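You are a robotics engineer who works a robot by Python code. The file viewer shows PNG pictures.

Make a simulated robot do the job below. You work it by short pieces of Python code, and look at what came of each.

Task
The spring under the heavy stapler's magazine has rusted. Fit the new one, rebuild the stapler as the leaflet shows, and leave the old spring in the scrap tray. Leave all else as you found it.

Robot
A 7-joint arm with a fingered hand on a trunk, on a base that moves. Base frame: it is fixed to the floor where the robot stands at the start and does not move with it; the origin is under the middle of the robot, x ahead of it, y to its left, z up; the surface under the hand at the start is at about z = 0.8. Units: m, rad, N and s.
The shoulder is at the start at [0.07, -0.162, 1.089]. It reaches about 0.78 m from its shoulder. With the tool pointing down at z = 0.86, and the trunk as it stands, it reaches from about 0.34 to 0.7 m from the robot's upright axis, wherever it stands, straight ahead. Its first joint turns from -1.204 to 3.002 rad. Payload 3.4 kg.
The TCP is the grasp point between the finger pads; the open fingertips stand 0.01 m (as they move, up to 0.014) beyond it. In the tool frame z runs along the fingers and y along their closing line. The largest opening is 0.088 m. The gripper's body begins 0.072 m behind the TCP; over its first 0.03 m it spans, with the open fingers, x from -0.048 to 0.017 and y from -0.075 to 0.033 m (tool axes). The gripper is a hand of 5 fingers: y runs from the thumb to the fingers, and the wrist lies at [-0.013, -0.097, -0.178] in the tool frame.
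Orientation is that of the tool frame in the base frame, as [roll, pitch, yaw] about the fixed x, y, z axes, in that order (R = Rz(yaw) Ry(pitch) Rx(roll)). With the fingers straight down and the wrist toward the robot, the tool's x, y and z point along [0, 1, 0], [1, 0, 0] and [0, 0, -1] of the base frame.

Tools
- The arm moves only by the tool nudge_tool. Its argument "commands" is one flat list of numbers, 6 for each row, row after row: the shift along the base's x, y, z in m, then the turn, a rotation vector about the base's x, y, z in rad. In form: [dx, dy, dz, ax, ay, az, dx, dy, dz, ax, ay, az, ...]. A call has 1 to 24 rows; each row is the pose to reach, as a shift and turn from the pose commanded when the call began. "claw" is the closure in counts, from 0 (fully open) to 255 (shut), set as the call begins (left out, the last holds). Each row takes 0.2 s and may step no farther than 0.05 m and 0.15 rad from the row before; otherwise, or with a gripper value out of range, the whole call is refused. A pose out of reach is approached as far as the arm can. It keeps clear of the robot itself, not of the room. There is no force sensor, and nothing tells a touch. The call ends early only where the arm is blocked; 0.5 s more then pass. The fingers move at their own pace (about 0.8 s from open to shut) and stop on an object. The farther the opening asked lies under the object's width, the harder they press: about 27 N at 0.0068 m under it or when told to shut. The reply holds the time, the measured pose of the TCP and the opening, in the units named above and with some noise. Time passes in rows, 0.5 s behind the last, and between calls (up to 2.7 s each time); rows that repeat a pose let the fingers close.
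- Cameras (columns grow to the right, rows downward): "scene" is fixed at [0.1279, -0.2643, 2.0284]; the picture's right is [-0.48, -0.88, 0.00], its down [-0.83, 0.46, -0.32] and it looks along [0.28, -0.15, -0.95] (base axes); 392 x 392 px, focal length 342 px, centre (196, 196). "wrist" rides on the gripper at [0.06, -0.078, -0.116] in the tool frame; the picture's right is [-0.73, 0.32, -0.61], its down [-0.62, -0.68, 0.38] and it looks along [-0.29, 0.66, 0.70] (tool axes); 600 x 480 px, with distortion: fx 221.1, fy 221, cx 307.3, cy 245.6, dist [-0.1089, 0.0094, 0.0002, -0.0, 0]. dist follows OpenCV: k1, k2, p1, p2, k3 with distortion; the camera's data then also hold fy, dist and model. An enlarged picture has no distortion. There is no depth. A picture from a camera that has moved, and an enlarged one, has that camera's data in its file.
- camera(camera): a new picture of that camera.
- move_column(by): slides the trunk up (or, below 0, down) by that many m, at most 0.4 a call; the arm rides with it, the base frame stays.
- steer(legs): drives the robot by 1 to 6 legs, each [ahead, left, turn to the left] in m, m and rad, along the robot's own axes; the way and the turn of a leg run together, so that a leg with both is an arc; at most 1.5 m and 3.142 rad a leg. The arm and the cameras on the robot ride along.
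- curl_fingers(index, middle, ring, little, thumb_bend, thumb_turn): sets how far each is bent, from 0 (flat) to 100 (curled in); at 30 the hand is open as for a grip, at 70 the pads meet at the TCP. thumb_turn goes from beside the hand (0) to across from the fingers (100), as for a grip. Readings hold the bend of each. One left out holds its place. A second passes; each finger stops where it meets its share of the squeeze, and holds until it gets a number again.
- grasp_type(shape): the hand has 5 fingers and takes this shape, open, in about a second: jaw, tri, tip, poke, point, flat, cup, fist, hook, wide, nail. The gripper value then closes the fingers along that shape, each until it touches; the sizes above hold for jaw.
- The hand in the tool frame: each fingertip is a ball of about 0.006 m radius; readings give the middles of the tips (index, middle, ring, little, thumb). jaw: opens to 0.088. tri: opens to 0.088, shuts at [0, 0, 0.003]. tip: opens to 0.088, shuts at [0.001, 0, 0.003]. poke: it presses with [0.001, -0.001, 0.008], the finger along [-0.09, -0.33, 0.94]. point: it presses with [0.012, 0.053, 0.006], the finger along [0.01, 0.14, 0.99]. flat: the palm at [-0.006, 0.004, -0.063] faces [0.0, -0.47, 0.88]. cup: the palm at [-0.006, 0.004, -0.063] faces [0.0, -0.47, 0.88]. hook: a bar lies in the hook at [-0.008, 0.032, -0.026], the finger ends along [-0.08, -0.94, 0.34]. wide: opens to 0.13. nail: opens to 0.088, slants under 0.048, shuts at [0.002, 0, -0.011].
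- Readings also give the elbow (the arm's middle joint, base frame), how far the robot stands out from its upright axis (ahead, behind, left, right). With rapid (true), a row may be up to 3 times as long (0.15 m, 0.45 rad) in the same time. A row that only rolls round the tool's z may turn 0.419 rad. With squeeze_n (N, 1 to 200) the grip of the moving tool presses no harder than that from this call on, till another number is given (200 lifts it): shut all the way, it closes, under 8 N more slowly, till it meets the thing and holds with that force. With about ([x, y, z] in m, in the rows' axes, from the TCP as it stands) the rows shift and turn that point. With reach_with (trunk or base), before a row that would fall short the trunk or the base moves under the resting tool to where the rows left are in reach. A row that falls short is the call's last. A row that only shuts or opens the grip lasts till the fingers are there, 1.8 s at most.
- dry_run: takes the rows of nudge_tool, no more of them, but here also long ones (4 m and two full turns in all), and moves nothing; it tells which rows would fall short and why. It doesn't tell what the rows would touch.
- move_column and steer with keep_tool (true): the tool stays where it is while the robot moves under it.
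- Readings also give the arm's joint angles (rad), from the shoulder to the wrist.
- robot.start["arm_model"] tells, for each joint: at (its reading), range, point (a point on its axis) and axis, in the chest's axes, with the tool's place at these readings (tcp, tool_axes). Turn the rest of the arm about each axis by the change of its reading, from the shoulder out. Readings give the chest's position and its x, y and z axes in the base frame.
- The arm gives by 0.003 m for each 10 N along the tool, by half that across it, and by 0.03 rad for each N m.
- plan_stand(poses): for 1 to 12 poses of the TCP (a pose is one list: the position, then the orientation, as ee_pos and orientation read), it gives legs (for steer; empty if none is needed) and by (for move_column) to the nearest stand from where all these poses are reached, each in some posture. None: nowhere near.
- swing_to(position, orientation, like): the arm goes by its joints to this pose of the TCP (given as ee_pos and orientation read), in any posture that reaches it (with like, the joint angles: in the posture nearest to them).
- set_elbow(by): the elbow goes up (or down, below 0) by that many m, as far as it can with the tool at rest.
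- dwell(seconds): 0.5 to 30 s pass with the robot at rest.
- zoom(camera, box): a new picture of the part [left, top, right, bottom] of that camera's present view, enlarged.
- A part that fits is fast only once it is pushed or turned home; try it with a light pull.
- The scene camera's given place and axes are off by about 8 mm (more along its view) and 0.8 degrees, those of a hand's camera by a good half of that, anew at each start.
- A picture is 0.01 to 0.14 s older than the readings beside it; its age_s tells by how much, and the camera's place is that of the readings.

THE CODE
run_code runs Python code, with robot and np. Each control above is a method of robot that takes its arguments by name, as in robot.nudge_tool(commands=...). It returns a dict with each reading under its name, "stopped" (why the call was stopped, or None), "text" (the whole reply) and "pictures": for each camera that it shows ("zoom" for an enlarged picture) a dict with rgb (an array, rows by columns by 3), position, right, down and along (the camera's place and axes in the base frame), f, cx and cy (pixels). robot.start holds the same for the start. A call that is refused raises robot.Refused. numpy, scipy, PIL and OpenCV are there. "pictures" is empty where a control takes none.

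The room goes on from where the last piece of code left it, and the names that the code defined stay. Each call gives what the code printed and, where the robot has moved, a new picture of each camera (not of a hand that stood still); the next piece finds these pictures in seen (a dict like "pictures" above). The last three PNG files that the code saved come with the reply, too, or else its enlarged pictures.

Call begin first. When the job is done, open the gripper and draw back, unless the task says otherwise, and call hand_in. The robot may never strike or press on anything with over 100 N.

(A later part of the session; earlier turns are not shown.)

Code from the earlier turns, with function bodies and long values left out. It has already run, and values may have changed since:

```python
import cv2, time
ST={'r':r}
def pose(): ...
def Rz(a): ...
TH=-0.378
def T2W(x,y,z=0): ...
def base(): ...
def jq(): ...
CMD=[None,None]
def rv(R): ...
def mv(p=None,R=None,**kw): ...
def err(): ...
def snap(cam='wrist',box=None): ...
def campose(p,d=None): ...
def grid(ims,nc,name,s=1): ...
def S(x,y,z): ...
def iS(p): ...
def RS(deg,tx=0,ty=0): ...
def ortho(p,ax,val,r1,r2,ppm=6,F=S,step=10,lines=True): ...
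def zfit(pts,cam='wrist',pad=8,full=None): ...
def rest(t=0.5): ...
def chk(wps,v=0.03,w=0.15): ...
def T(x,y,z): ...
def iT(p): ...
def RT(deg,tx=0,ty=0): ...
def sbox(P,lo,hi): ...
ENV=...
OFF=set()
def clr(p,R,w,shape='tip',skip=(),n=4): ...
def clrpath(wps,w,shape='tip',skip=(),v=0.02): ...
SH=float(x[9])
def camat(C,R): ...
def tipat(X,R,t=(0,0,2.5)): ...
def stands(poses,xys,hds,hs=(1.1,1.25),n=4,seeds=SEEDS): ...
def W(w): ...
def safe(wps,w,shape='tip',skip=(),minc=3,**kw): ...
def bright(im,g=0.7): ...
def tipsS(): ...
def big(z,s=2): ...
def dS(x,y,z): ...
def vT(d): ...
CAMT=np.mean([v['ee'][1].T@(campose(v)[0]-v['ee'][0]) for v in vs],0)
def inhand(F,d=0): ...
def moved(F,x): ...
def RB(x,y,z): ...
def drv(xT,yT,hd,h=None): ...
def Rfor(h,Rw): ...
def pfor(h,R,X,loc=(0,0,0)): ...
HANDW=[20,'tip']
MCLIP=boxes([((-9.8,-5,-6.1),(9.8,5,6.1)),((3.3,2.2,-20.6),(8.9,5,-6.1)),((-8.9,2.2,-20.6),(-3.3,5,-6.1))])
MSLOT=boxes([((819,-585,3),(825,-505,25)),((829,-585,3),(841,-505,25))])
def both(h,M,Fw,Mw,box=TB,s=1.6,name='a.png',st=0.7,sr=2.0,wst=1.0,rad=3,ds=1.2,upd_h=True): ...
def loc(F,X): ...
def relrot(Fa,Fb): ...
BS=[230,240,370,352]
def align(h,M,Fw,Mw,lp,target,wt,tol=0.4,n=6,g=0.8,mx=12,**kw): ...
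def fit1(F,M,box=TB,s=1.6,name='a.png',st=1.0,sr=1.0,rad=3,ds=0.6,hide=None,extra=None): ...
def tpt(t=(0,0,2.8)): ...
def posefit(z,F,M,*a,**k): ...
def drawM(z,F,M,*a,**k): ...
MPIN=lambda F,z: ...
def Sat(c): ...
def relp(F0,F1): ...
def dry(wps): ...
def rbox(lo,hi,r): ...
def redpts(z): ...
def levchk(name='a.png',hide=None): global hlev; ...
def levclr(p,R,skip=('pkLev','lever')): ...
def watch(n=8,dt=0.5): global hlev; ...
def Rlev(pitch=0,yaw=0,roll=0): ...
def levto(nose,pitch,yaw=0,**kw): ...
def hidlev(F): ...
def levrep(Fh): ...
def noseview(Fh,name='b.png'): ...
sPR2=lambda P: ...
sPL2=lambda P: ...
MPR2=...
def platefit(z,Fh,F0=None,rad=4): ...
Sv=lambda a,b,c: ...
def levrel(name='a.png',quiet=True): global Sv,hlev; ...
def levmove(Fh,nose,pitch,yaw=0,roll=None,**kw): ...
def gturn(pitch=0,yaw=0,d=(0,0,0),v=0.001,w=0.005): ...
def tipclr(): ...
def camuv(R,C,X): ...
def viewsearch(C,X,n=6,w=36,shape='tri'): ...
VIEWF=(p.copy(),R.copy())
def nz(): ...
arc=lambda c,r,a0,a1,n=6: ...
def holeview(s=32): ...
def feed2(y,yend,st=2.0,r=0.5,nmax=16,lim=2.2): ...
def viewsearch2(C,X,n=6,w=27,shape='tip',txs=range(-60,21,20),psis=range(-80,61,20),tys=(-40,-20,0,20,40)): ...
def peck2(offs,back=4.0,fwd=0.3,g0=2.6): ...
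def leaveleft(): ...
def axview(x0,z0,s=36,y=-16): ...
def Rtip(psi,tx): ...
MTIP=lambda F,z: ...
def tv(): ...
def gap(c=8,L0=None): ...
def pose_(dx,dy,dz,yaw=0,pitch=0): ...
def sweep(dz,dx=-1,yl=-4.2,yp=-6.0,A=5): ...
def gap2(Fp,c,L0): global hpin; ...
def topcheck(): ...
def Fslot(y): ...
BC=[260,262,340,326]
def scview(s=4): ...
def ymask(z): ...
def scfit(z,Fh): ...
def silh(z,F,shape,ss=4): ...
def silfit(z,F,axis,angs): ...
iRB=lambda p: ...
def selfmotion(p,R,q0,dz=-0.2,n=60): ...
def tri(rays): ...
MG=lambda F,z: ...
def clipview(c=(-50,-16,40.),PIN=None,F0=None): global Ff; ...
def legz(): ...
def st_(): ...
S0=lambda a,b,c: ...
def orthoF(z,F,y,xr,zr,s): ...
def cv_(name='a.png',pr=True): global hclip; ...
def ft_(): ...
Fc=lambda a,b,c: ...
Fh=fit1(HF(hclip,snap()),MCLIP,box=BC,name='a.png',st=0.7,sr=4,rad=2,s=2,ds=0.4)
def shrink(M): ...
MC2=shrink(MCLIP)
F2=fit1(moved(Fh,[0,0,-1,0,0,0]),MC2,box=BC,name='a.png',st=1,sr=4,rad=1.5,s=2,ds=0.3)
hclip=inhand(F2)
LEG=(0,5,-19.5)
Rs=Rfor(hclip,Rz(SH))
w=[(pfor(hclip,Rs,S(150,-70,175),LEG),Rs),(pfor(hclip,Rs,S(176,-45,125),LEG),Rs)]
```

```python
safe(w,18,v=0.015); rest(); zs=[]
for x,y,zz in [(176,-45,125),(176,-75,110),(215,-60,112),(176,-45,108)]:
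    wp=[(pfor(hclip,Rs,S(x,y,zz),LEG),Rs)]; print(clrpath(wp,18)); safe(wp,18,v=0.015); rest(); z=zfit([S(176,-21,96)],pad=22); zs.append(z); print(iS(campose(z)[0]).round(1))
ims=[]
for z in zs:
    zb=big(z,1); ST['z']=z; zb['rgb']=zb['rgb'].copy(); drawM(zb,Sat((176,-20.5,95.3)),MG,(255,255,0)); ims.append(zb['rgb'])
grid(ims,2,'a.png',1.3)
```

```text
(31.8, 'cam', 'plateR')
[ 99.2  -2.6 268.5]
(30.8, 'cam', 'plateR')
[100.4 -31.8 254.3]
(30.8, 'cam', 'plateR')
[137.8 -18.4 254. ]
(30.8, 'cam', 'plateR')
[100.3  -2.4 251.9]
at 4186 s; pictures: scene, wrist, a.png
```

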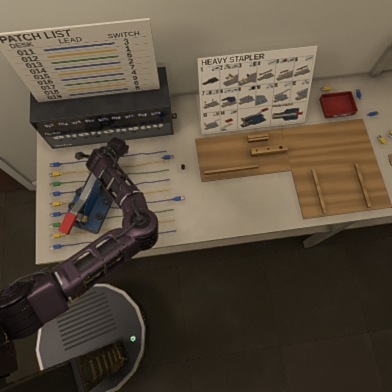

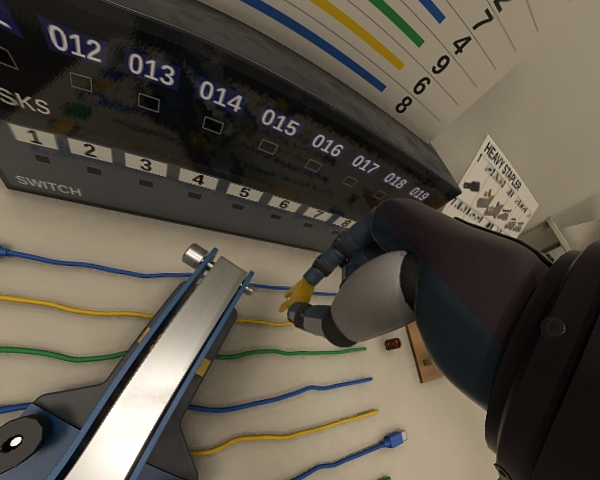

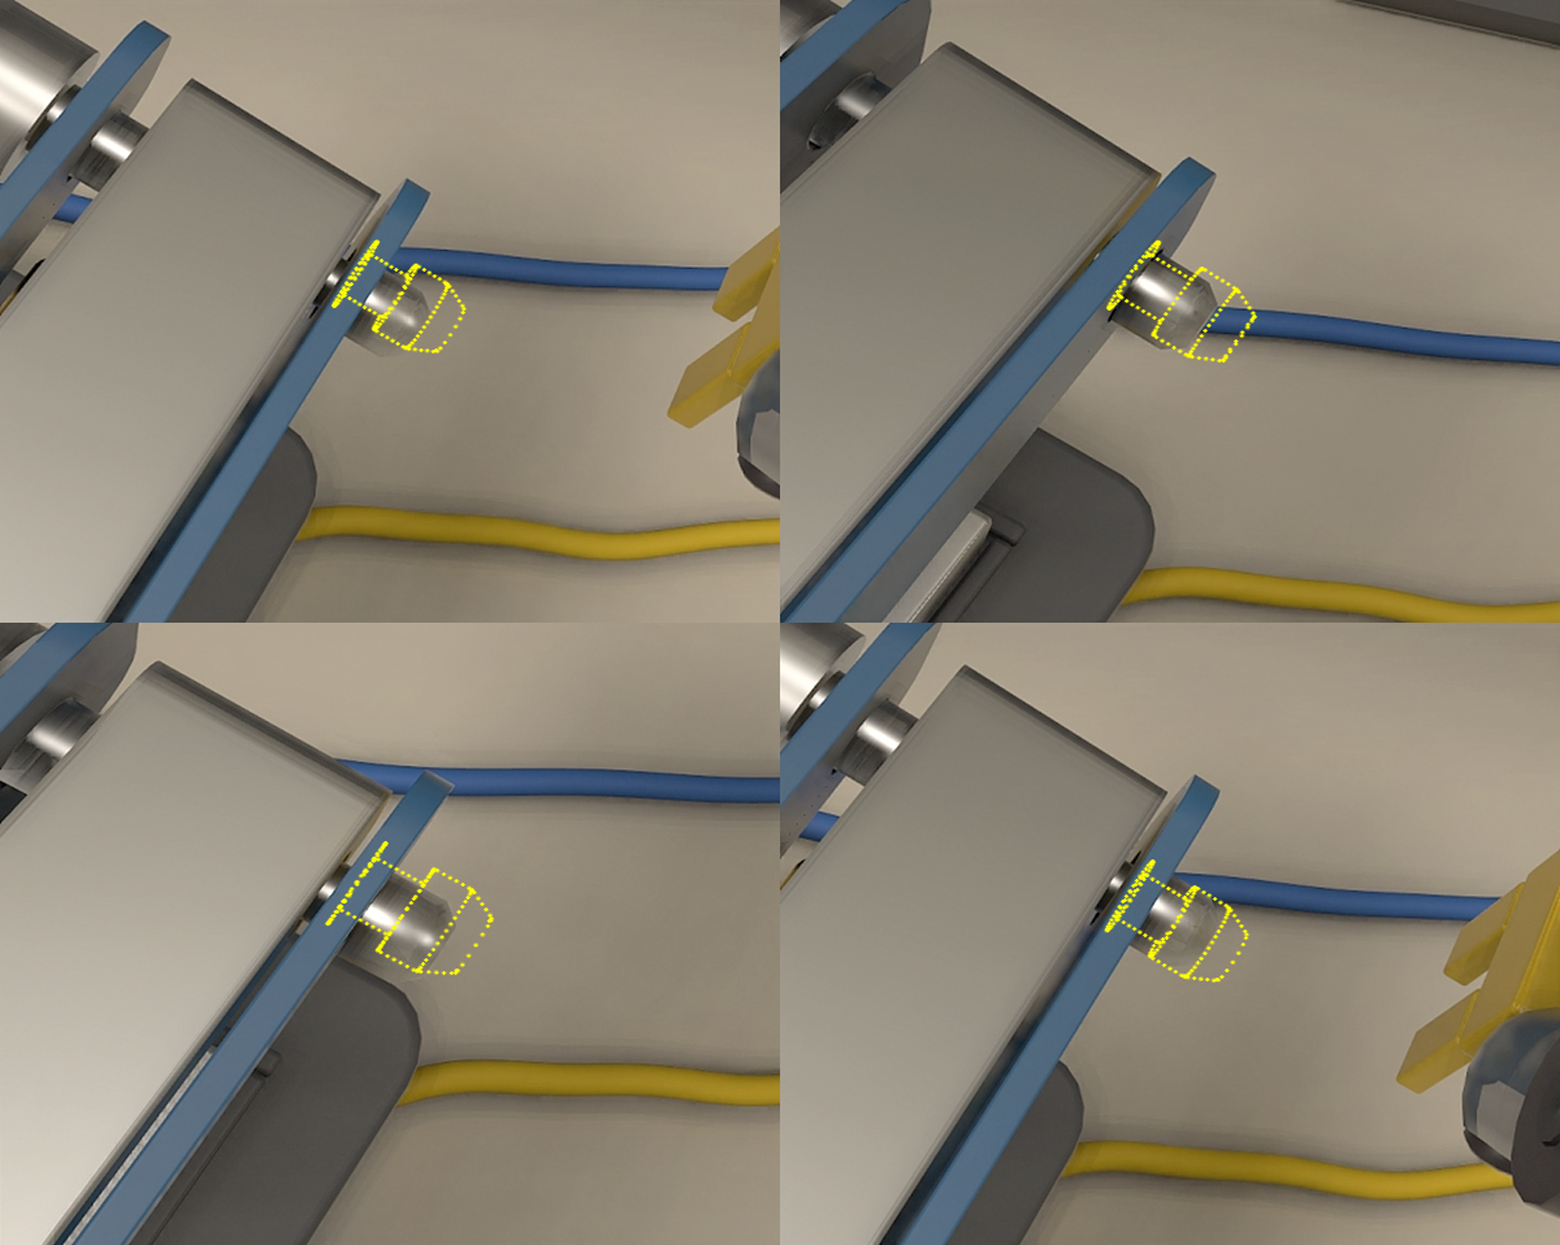

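```python
z=zfit([S(160,32,96),S(190,32,96),S(160,-30,96),S(190,-30,96)],pad=4); ST['z']=z; print(iS(campose(z)[0]))
grid([ortho(z,'z',107,(160,192),(-32,34),16,step=2),ortho(z,'z',95.3,(160,192),(-32,34),16,step=2)],2,'a.png')
```

```text
[100.3282  -2.3867 251.926 ]
at 4186 s; pictures: a.png
```

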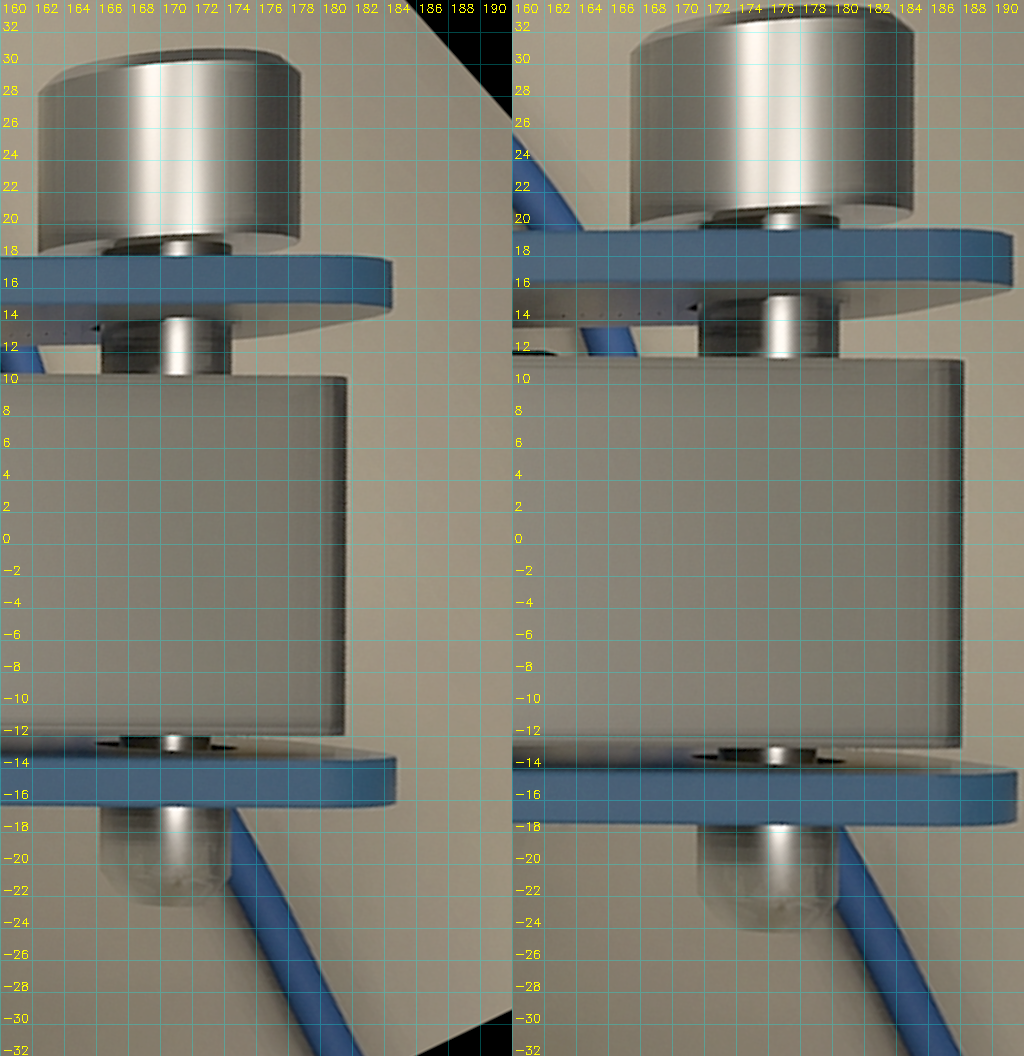

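```python
safe([(CMD[0]+dS(-20,-20,50),None)],18,v=0.015)
R=RS(75,0,5); w=[(camat(S(45,-22,335),R),R)]; print(chk(w),clrpath(w,18),dry(w)[:30]); print(iS(VIEWF[0]),np.degrees(rv(VIEWF[1]@RS(0).T)))
topcheck(); print(ST['r']['grip_width'])
```

```text
(0.36, 1.118, array([ 0.98,  1.19, -0.96,  1.46,  1.68, -1.05, -0.43])) (11.9, 'wrist', 'plateR') every row is in reach
fingerti
[253.8022 -53.2727 130.0829] [-53.31   -48.5348  88.4885]
fit2d [-1.33  0.55 -0.12] [ 0.1  0.3 -0.   0.2  0.1 -0.3 -0.1 -0.2]
[-1.3268  0.5481 -0.1181]
stapler now off its first place by [-5.2 20.4  0. ] -7.64
[ 48.4301 -22.7706 335.7084]
0.0144
at 4191 s; pictures: scene, wrist, c.png, b.png
```

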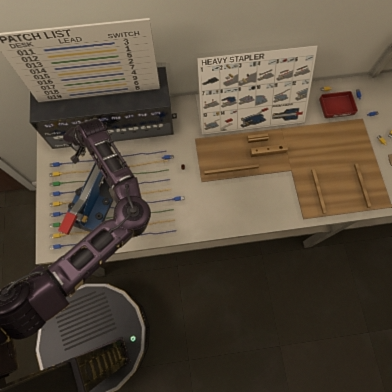

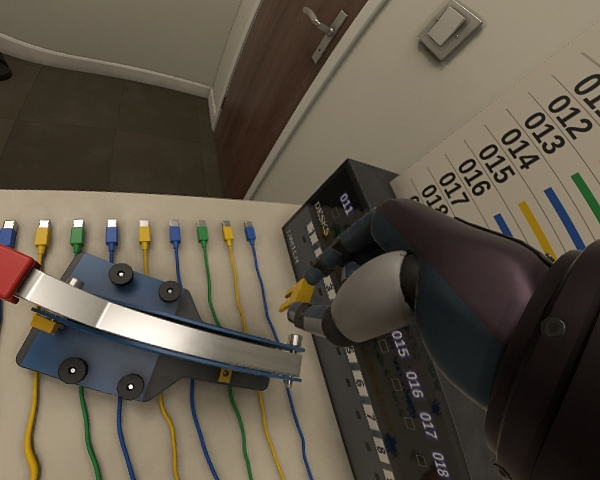

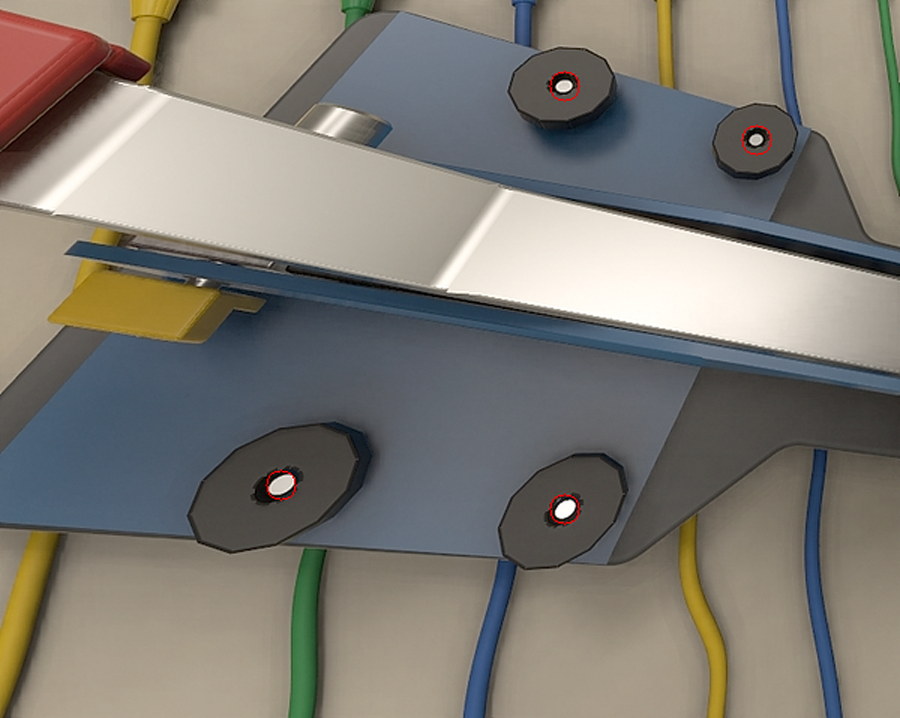

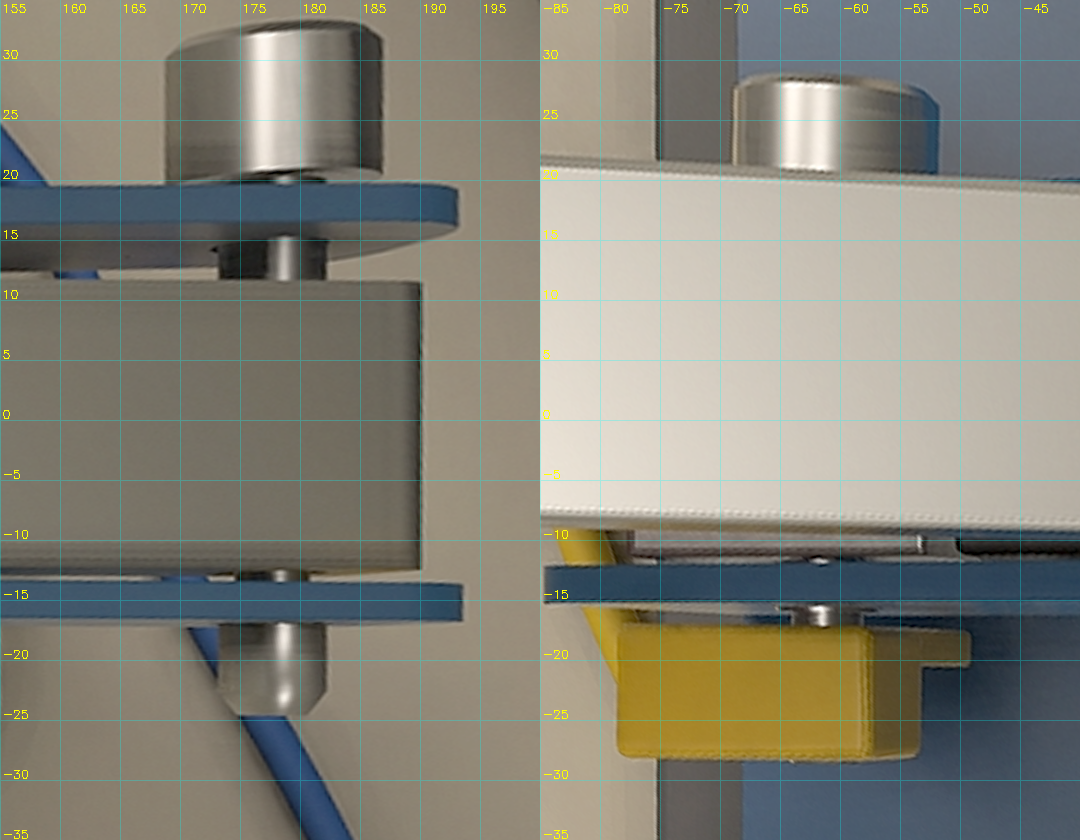

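```python
def clipclr(p,R):
    P=np.array([iS(p+R@(hclip[0]+np.array([a,b,c])@hclip[1])) for a in(-10,10) for b in(-5,5) for c in(-20,6)])
    return sorted((round(float(f(P).min()),1),k) for k,f in ENV.items() if k not in OFF)[:2]
w=[(S(200,-70,215),RS(75,0,5)),(VIEWF[0]+dS(-20,-30,40),VIEWF[1]),(VIEWF[0]+dS(0,-15,0),VIEWF[1])]; print(chk(w),clrpath(w,18),[clipclr(*a) for a in w],dry(w)[:30],iS(w[-1][0]+w[-1][1]@CAMT))
```

```text
(-0.056, 0.984, array([ 0.77,  0.81,  0.02,  0.06,  2.2 , -1.41, -2.74])) (18.1, 'wrist', 'plateR') [[(66.4, 'plateR'), (71.0, 'lever')], [(51.5, 'switch'), (86.3, 'plateR')], [(26.8, 'switch'), (69.1, 'plateR')]] would fall short: row 2, 3 (ro [ 178.2088 -188.7426   95.    ]
at 4191 s; pictures: scene, wrist
```

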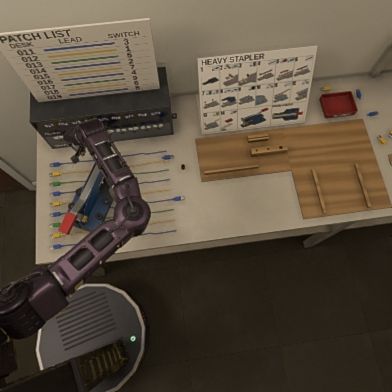

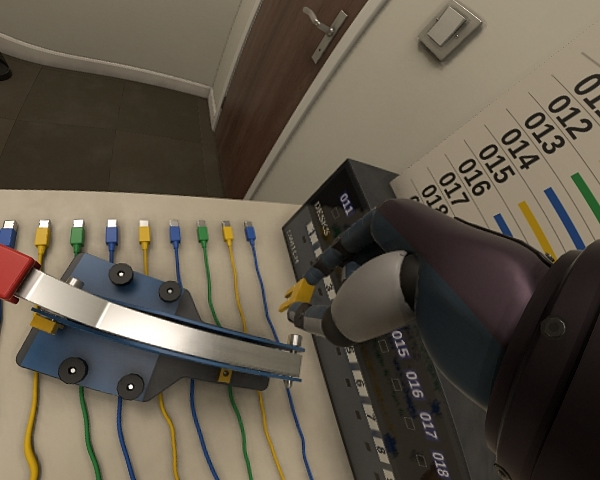

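```python
for C in (S(150,-140,160),S(120,-150,140),S(170,-150,130)):
    print(iS(C)); o=viewsearch2(C,S(176,-18,95),w=18,n=4,txs=range(-20,61,20),psis=range(-20,101,20))
```

```text
[ 150. -140.  160.]
(0.94, -20, 60, 0, 129, 303, (8.1, 'little', 'table'), 0.73, [197.0, -84.0, 33.0])
(1.03, 100, -20, -40, 389, 100, (22.9, 'little', 'switch'), 0.74, [267.0, -93.0, 84.0])
(1.42, 80, 0, -20, 274, 124, (19.7, 'little', 'switch'), 0.22, [257.0, -79.0, 79.0])
(1.45, 100, 0, -40, 305, 142, (24.8, 'little', 'switch'), 0.66, [259.0, -58.0, 104.0])
[ 120. -150.  140.]
(1.15, 20, 40, 0, 153, 176, (23.4, 'thumb', 'table'), 0.32, [209.0, -103.0, 33.0])
(1.17, 80, 0, -20, 333, 146, (37.4, 'index', 'pinFs'), 0.57, [227.0, -89.0, 59.0])
(1.2, 80, 0, -40, 294, 131, (50.2, 'little', 'switch'), 0.91, [248.0, -89.0, 101.0])
(1.22, 60, 20, -20, 227, 162, (51.6, 'little', 'switch'), 0.49, [240.0, -87.0, 82.0])
[ 170. -150.  130.]
(1.96, 100, 0, -40, 362, 94, (11.7, 'little', 'switch'), 0.18, [279.0, -68.0, 74.0])
at 4191 s; pictures: none, as the robot has not moved
```

```python
R=RS(80,0,-40); p=camat(S(125,-145,135),R); w=[(S(200,-60,215),RS(75,0,5)),(S(215,-100,160),R),(p,R)]; print(chk(w),clrpath(w,18),[clipclr(*a) for a in w],dry(w)[:30])
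safe(w,18,v=0.02); rest()
z=zfit([S(176+a,-20,95+b) for a in(-14,14) for b in (-14,14)],pad=1); ST['z']=z; print(iS(campose(z)[0]),ST['r']['grip_width'])
grid([cv2.resize(bright(z['rgb']),(900,720)),ortho(z,'y',-17,(166,186),(85,105),36,step=2)],2,'a.png')
```

```text
(0.165, 0.999, array([ 0.39,  1.03, -0.46,  1.  ,  1.87, -0.43, -1.71])) (17.3, 'wrist', 'plateR') [[(60.4, 'plateR'), (64.7, 'lever')], [(78.0, 'switch'), (89.4, 'pinFs')], [(36.9, 'switch'), (73.3, 'table')]] every row is in reach
fingerti
[ 125.6454 -145.876   135.4211] 0.0144
at 4196 s; pictures: scene, wrist, a.png
```

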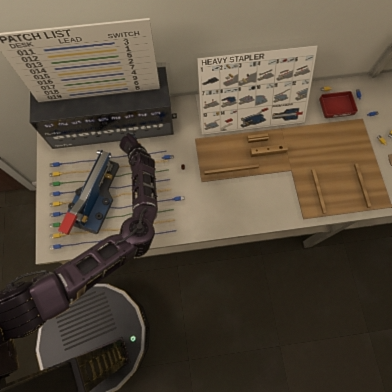

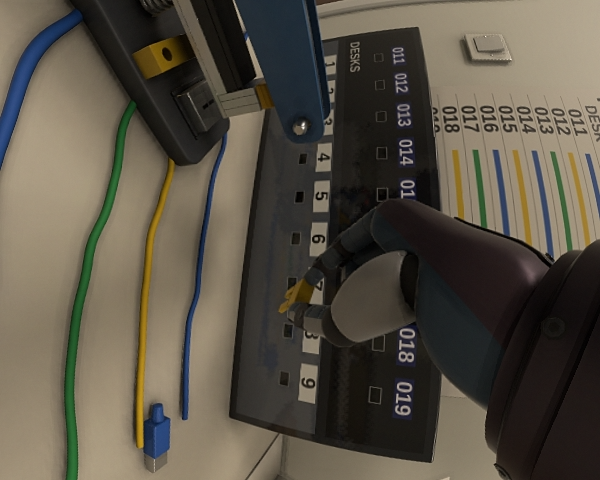

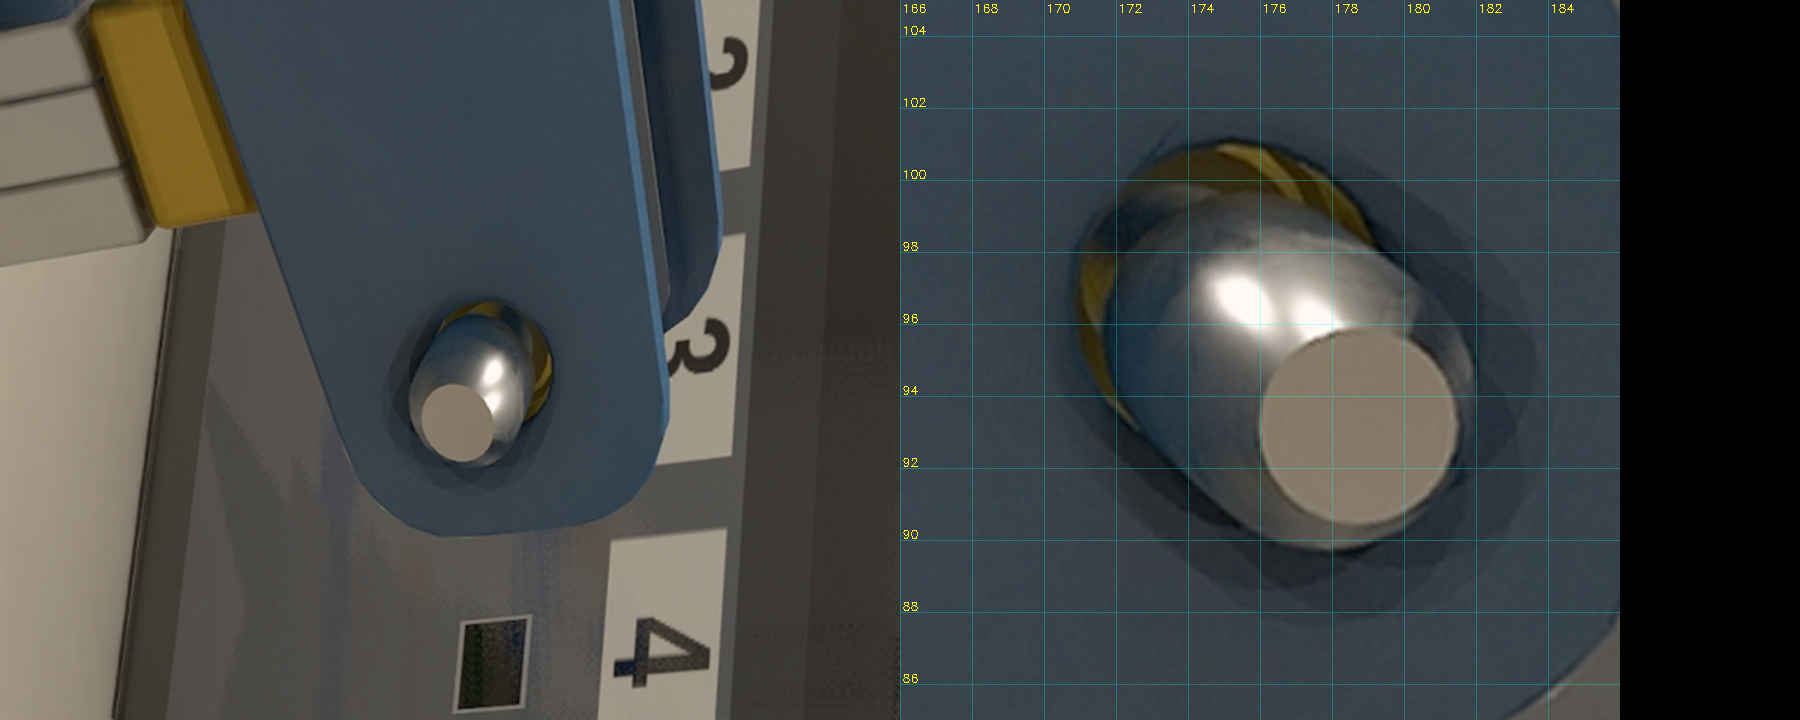

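```python
w=[(S(215,-100,160),CMD[1]),(S(170,-110,190),RS(40,5,0)),(RB(0.48,-0.42,1.0),RT(-20,-5,-10))]; print(chk(w),clrpath(w,18),dry(w)[:30])
safe(w,18,v=0.025); print(jq())
drv(0.175,-0.16,50,1.26); print(jq(),iT(pose()[0]),ST['r']['grip_width'])
Rp_=Rfor(hclip,Rz(TH-np.pi/2)); LG=(0,3.6,-19.5); ps=pfor(hclip,Rp_,T(827,-527,25),LG)
w=[(T(750,-350,200),RT(-40,0,-5)),(T(770,-480,160),RT(-70,0,-5)),(ps+[0,0,0.04],Rp_)]; print(chk(w+[(ps,Rp_)]),clrpath(w,18),dry(w)[:30]); safe(w,18,v=0.025); mv(ps+[0,0,0.012],v=0.006); rest()
h2,Fh,Ff=both(hclip,MC2,T,MSLOT,box=BS,s=2,st=0.7,wst=2,rad=5); print(ST['fit'],loc(Ff,Fh(*LG)),relrot(Fh,Ff))
```

```text
(0.201, 1.02, array([ 0.45,  1.32, -0.63,  1.95,  0.49, -1.21,  1.3 ])) (33.4, 'wrist', 'plateR') every row is in reach
fingerti
[ 0.667  1.358 -0.883  1.953  0.503 -1.201  1.367]
base [ 0.0991 -0.2071  0.49  ] T [ 0.1685 -0.1559]
[ 0.667  1.358 -0.883  1.951  0.503 -1.201  1.365] [800.5218 -57.1952 199.3   ] 0.0143
(0.188, 0.981, array([ 0.39,  1.42, -1.4 ,  0.76,  1.41, -0.87,  2.14])) (41.3, 'index', 'blocks') every row is in reach
fingerti
(array([ 0.1, -0.4, -1.6,  0.5,  0.2,  0.2]), array([-2.1, -0.8,  0.9, -0.1,  0.2,  0.3])) [ 828.1844 -525.2316   35.7475] [  0.7  -0.1 -89.9]
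at 4213 s; pictures: scene, wrist, a.png
```

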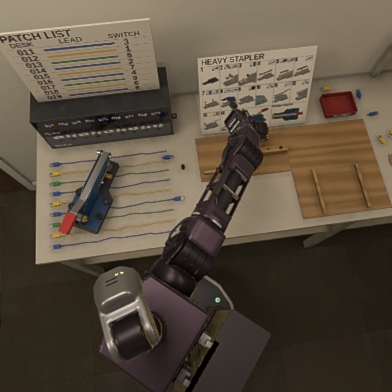

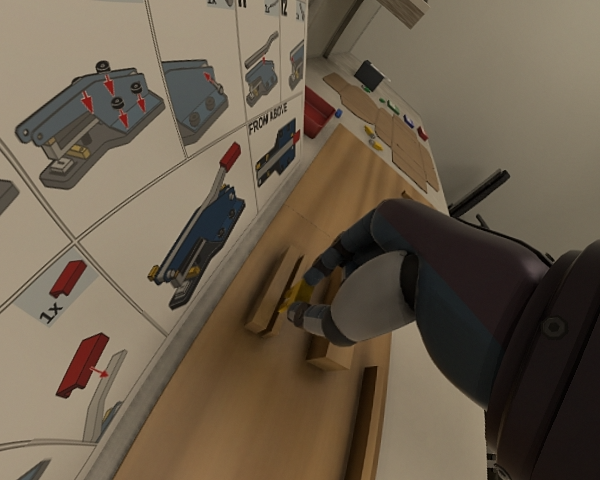

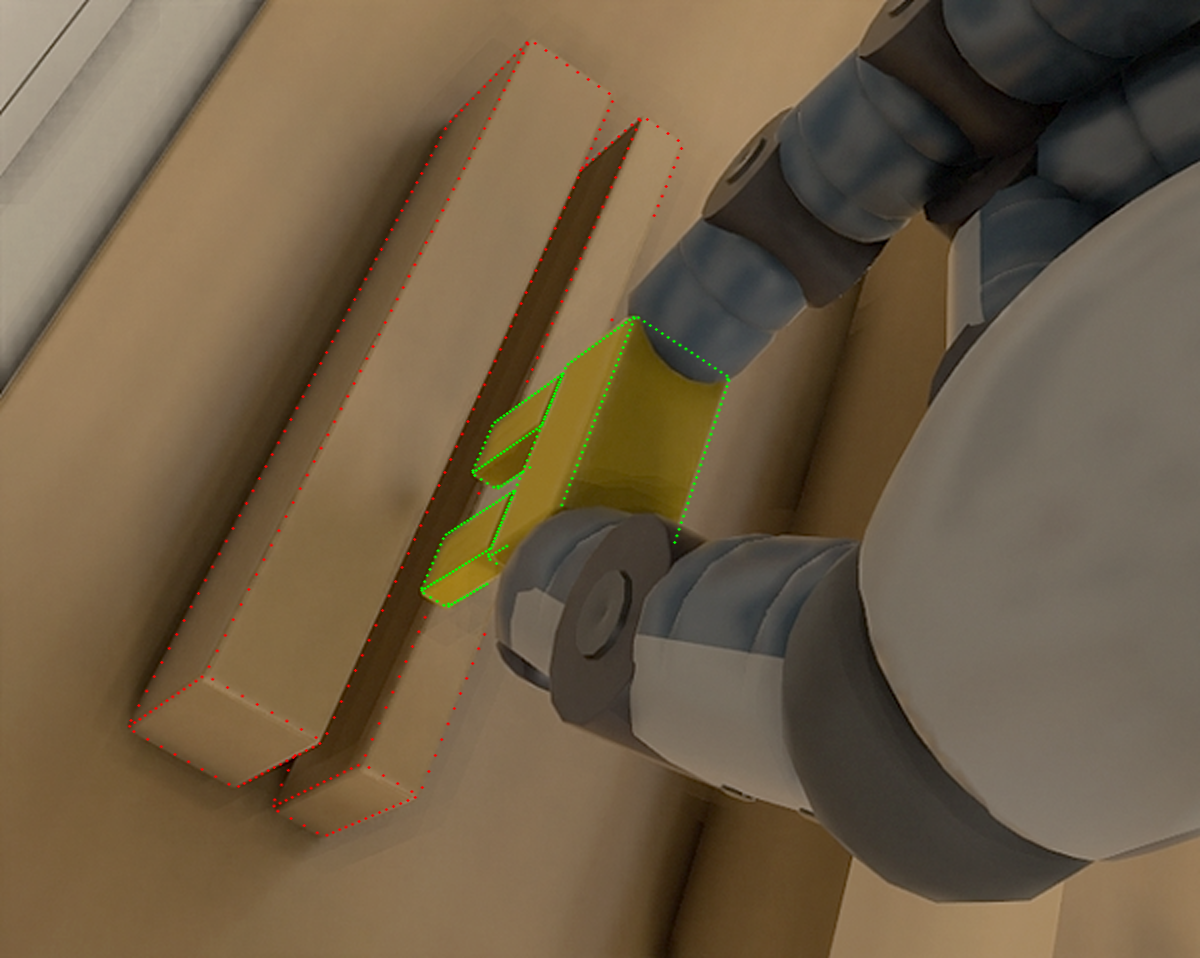

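```python
hclip=h2
align(hclip,MC2,T,MSLOT,LG,(826.9,-528,27.5),(1,0.1,0.25),box=BS,s=1,name=None,st=0.4); ims=[]
for k in range(4):
    mv(CMD[0]-[0,0,0.002],v=0.0007); h2,Fh,Ff=both(hclip,MC2,T,MSLOT,box=BS,s=1,name=None,st=0.4); e=vT(err()[0]); print(loc(Ff,Fh(*LG)).round(1),ST['fit'][0],e); ims.append(ST['zb']['rgb'])
    if e[2]>2.0 or np.abs(ST['fit'][0][:3]).max()>1.3: break
grid(ims,2,'a.png',1.3)
```

```text
  al 0 at [ 828.1 -525.4   35.4] rot [  0.8  -0.1 -89.8] (array([ 0.2, -0.1, -0.4,  0.1,  0.1,  0. ]), array([-2.1, -0.8,  1. , -0.1,  0.2,  0.3]))
  al 1 at [ 827.6 -528.9   27.3] rot  
  al 2 at [ 826.9 -527.5   26.8] rot  
[ 826.7 -528.9   25.1] [ 0.3 -0.1 -0.3 -0.3  0.6 -0.2] [-0.1 -2.2 -0.4]
[ 827.  -527.6   22.9] [ 0.2 -0.  -0.3  1.   1.2 -0.3] [ 0.1 -0.2 -0. ]
[ 826.9 -527.7   21.3] [ 0.3 -0.1 -0.3 -0.1  0.3 -0.2] [ 0.3 -0.1  1.9]
[ 827.2 -528.1   18.7] [ 0.3 -0.1 -0.4 -0.1  0.5 -0.4] [ 0.9 -1.1  0.2]
at 4219 s; pictures: scene, wrist, a.png
```

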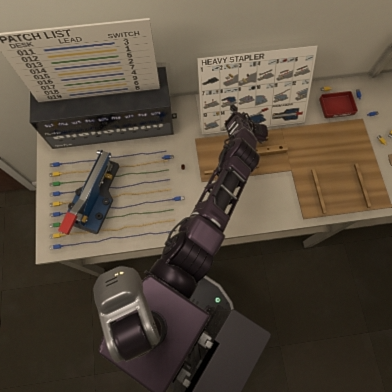

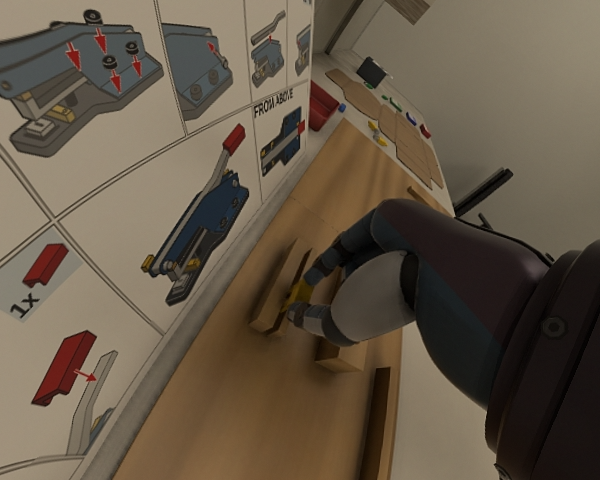

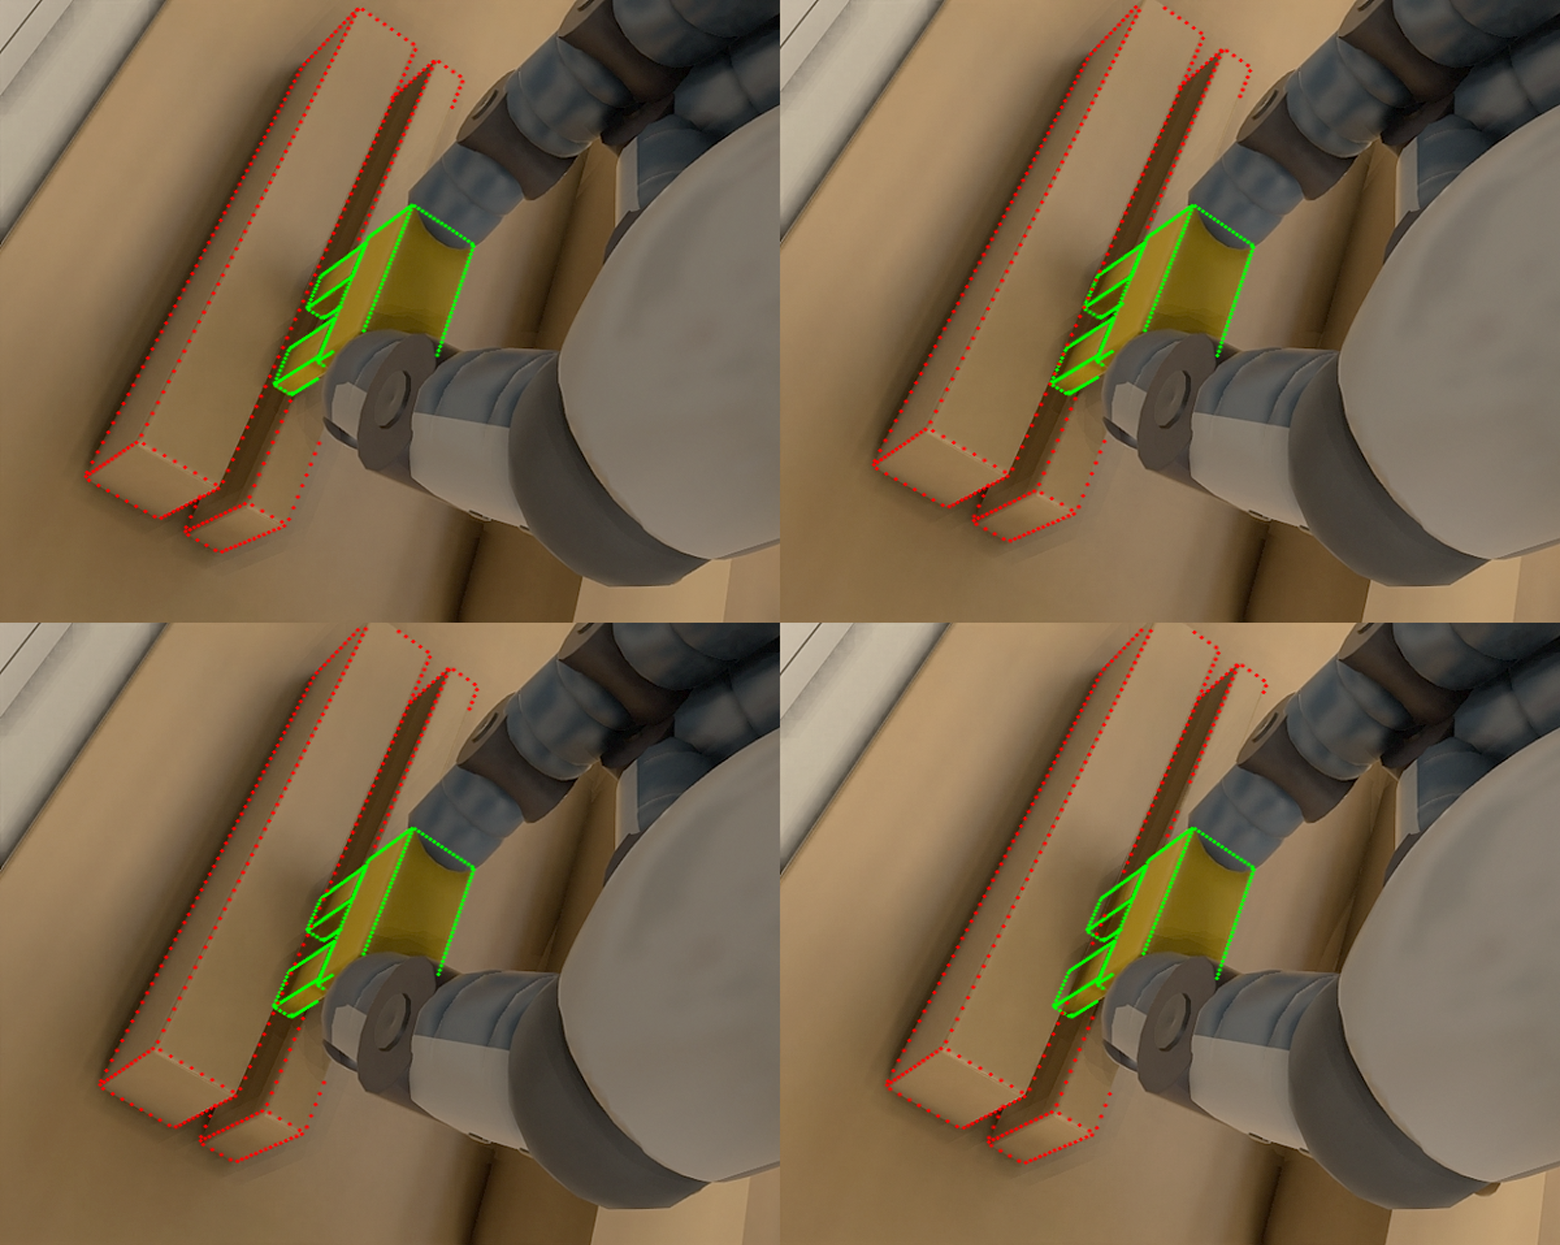

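```python
for k in range(4):
    mv(CMD[0]-[0,0,0.002],v=0.0007); h2,Fh,Ff=both(hclip,MC2,T,MSLOT,box=BS,s=1,name=None,st=0.4); e=vT(err()[0]); a=loc(Ff,Fh(*LG)); print(a.round(1),ST['fit'][0],e)
    if e[2]>2.0 or a[2]<13.5: break
mv(claw=W(28),hold=2); HANDW[0]=28
z=snap('wrist',BC); ims=[bright(z['rgb'])]; ST['z']=z; PARKF=(CMD[0].copy(),CMD[1].copy(),base(),Fh)
mv(CMD[0]+[0,0,0.03],v=0.005); rest(); z=snap('wrist',BS); ST['z']=z; Fq,xq=posefit(z,Fh,MC2,1.5,3,rad=3); print(xq.round(1),iT(Fq(0,0,0)),iT(PARKF[0])); zb=big(z,1); drawM(zb,Fq,MC2); ims.append(zb['rgb']); grid(ims,2,'a.png',1.4)
```

```text
[ 827.1 -528.3   16.3] [ 0.2 -0.1 -0.4  0.2 -0.3 -0.1] [-0.4 -0.7  0.2]
[ 827.6 -528.7   15.1] [ 0.1 -0.2 -0.4 -0.2 -1.3  0.4] [ 1.7 -0.7  1.6]
[ 827.2 -528.5   13. ] [ 0.2 -0.5 -0.3  0.5 -0.4  1.4] [ 0.9 -1.5 -0.4]
[-0.1 -1.8 -1.8 -0.7 -1.2 -0.2] [ 821.3668 -530.0667   31.2821] [ 821.5522 -528.0025   42.2162]
at 4225 s; pictures: scene, wrist, a.png
```

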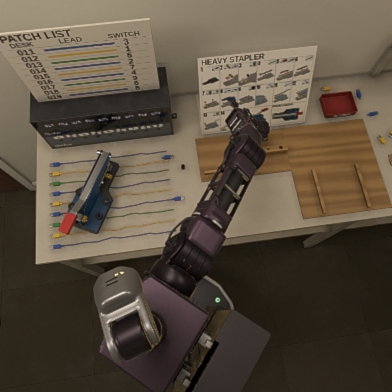

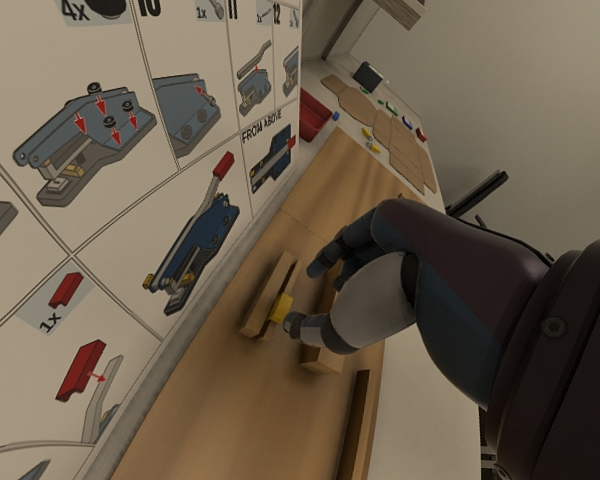

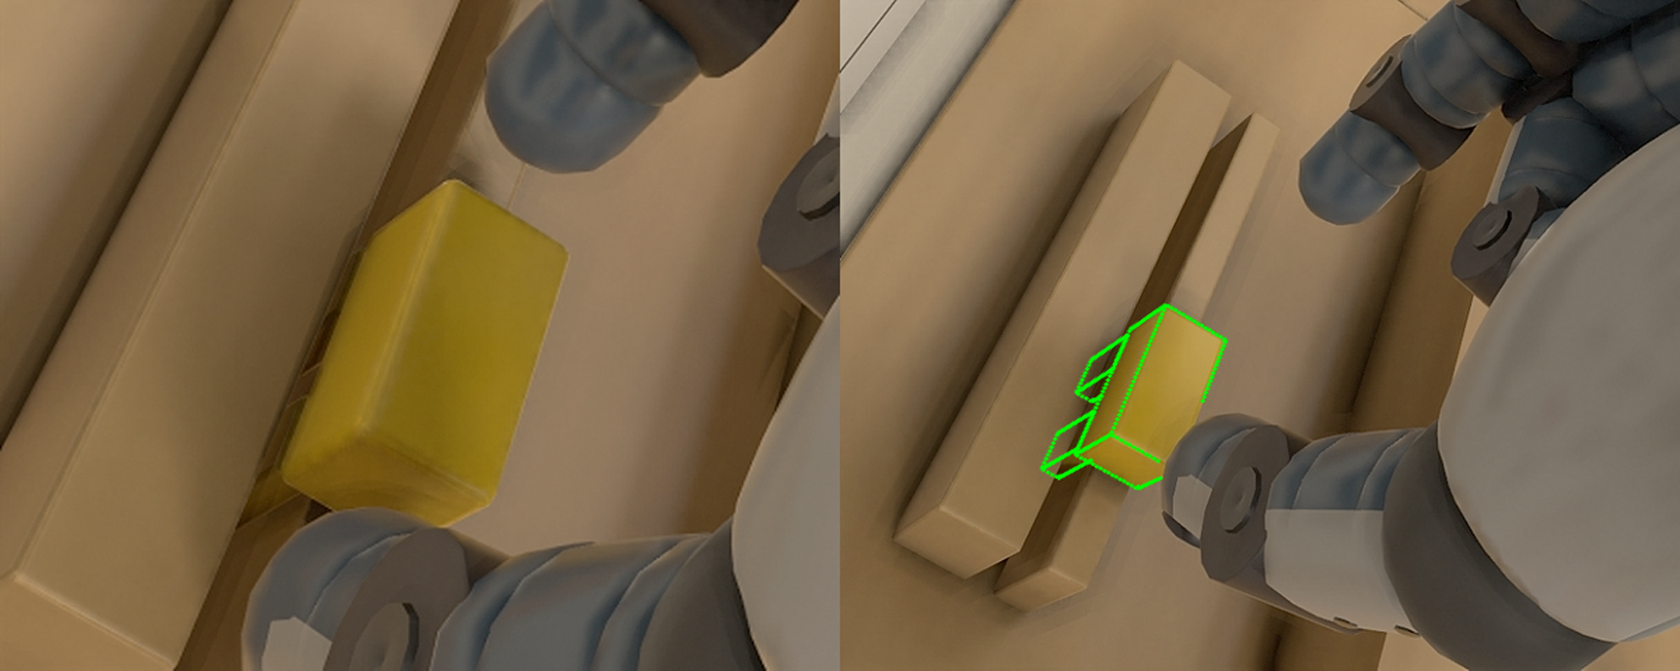

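```python
for R,nm in ((RS(80),'80'),(RS(80,0,-15),'80,ty-15'),(RS(80,0,15),'80 ty15')):
    pn=tipat(S(169.3,7.5,96.2),R); print(nm,clr(pn,R,62,n=5))
    o=stands([(pn+[0,0,0.05],R),(pn,R)],[(0.165,y) for y in (0.1,0.2,0.29)],[-15,0,15],hs=(1.26,),n=3,seeds=[np.array([0.98,1.19,-0.96,1.46,1.68,-1.05,-0.43])])
```

```text
80 [(3.2, 'thumb', 'pinFs'), (7.9, 'thumb', 'plateR'), (9.4, 'index', 'pinFs'), (11.9, 'thumb', 'lever'), (12.4, 'middle', 'plateL')]
    (0.5, 0.165, 0.1, 15, 1.26, [1.04, 0.81, -1.14, 1.3, 1.4, -0.88, -0.3])
    (0.45, 0.165, 0.2, 15, 1.26, [0.96, 0.97, -1.03, 1.22, 1.61, -0.91, -0.61])
    (0.31, 0.165, 0.29, 15, 1.26, [0.92, 1.04, -0.94, 1.02, 1.79, -1.01, -0.94])
80,ty-15 [(3.2, 'thumb', 'pinFs'), (7.9, 'thumb', 'plateR'), (9.4, 'index', 'pinFs'), (11.9, 'thumb', 'lever'), (14.0, 'middle', 'plateL')]
    (0.62, 0.165, 0.2, 15, 1.26, [0.88, 1.06, -1.06, 1.49, 1.25, -0.71, -0.37])
    (0.61, 0.165, 0.1, 15, 1.26, [0.98, 0.86, -1.15, 1.53, 0.97, -0.8, -0.04])
    (0.52, 0.165, 0.29, 15, 1.26, [0.78, 1.17, -0.93, 1.34, 1.58, -0.7, -0.78])
80 ty15 [(2.3, 'thumb', 'pinFs'), (7.9, 'thumb', 'plateR'), (9.2, 'middle', 'plateL'), (9.4, 'index', 'pinFs'), (11.8, 'middle', 'lever')]
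    (0.28, 0.165, 0.1, 15, 1.26, [1.09, 0.71, -1.11, 0.97, 1.73, -1.06, -0.53])
    (0.17, 0.165, 0.2, 15, 1.26, [1.08, 0.83, -1.08, 0.83, 1.87, -1.16, -0.8])
at 4225 s; pictures: none, as the robot has not moved
```

```python
w=[(CMD[0]+T2W(-0.03,0.03,0.04),None),(T(750,-350,180),RT(-40,0,-10)),(RB(0.47,-0.38,1.0),RT(10,5,-15))]; safe(w,28,v=0.03)
drv(0.165,0.2,15,1.26); print(jq(),iS(pose()[0]))
Rn=RS(80,0,-15); pn=tipat(S(169.3,7.5,96.2),Rn)
w=[(S(130,-30,210),RS(35,0,-10)),(pn+dS(-15,0,80),Rn),(pn+dS(0,0,35),Rn)]; print(chk(w+[(pn,Rn)]),clrpath(w,62),dry(w)[:30])
safe(w,62,v=0.02,claw=W(62)); HANDW[0]=62; rest(); print(ST['r']['grip_width'],ST['r']['fingertips'],tipsS())
z=zfit([S(150,45,96),S(195,45,96),S(150,-35,96),S(195,-35,96)],pad=4); ST['z']=z; zb=big(z,2); drawM(zb,Sat((176,26,95.3)),MPIN,(255,255,0)); drawM(zb,S,MPR2,(255,0,0)); grid([zb['rgb']],1,'a.png')
```

```text
base [ 0.2269  0.1222 -0.119 ] T [0.1658 0.1973]
[ 0.691  1.34  -0.998  2.121  0.326 -1.349  1.641] [ 140.8863 -111.3374  201.6   ]
(0.143, 1.028, array([ 0.92,  1.01, -1.23,  1.37,  1.28, -0.55, -0.4 ])) (21.3, 'thumb', 'plateR') every row is in reach
fingerti
0.063 [[0.0002, 0.0367, 0.0047], [-0.0066, -0.0033, -0.0398], [-0.0208, -0.0055, -0.0469], [-0.0303, -0.0067, -0.052], [-0.0002, -0.0382, 0.0028]] [[176.3  45.4 131.5]
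 [164.5   4.8 174.4]
 [175.8   0.1 184.7]
 [183.4  -2.8 192. ]
 [163.3 -28.4 130. ]]
at 4238 s; pictures: scene, wrist, a.png
```

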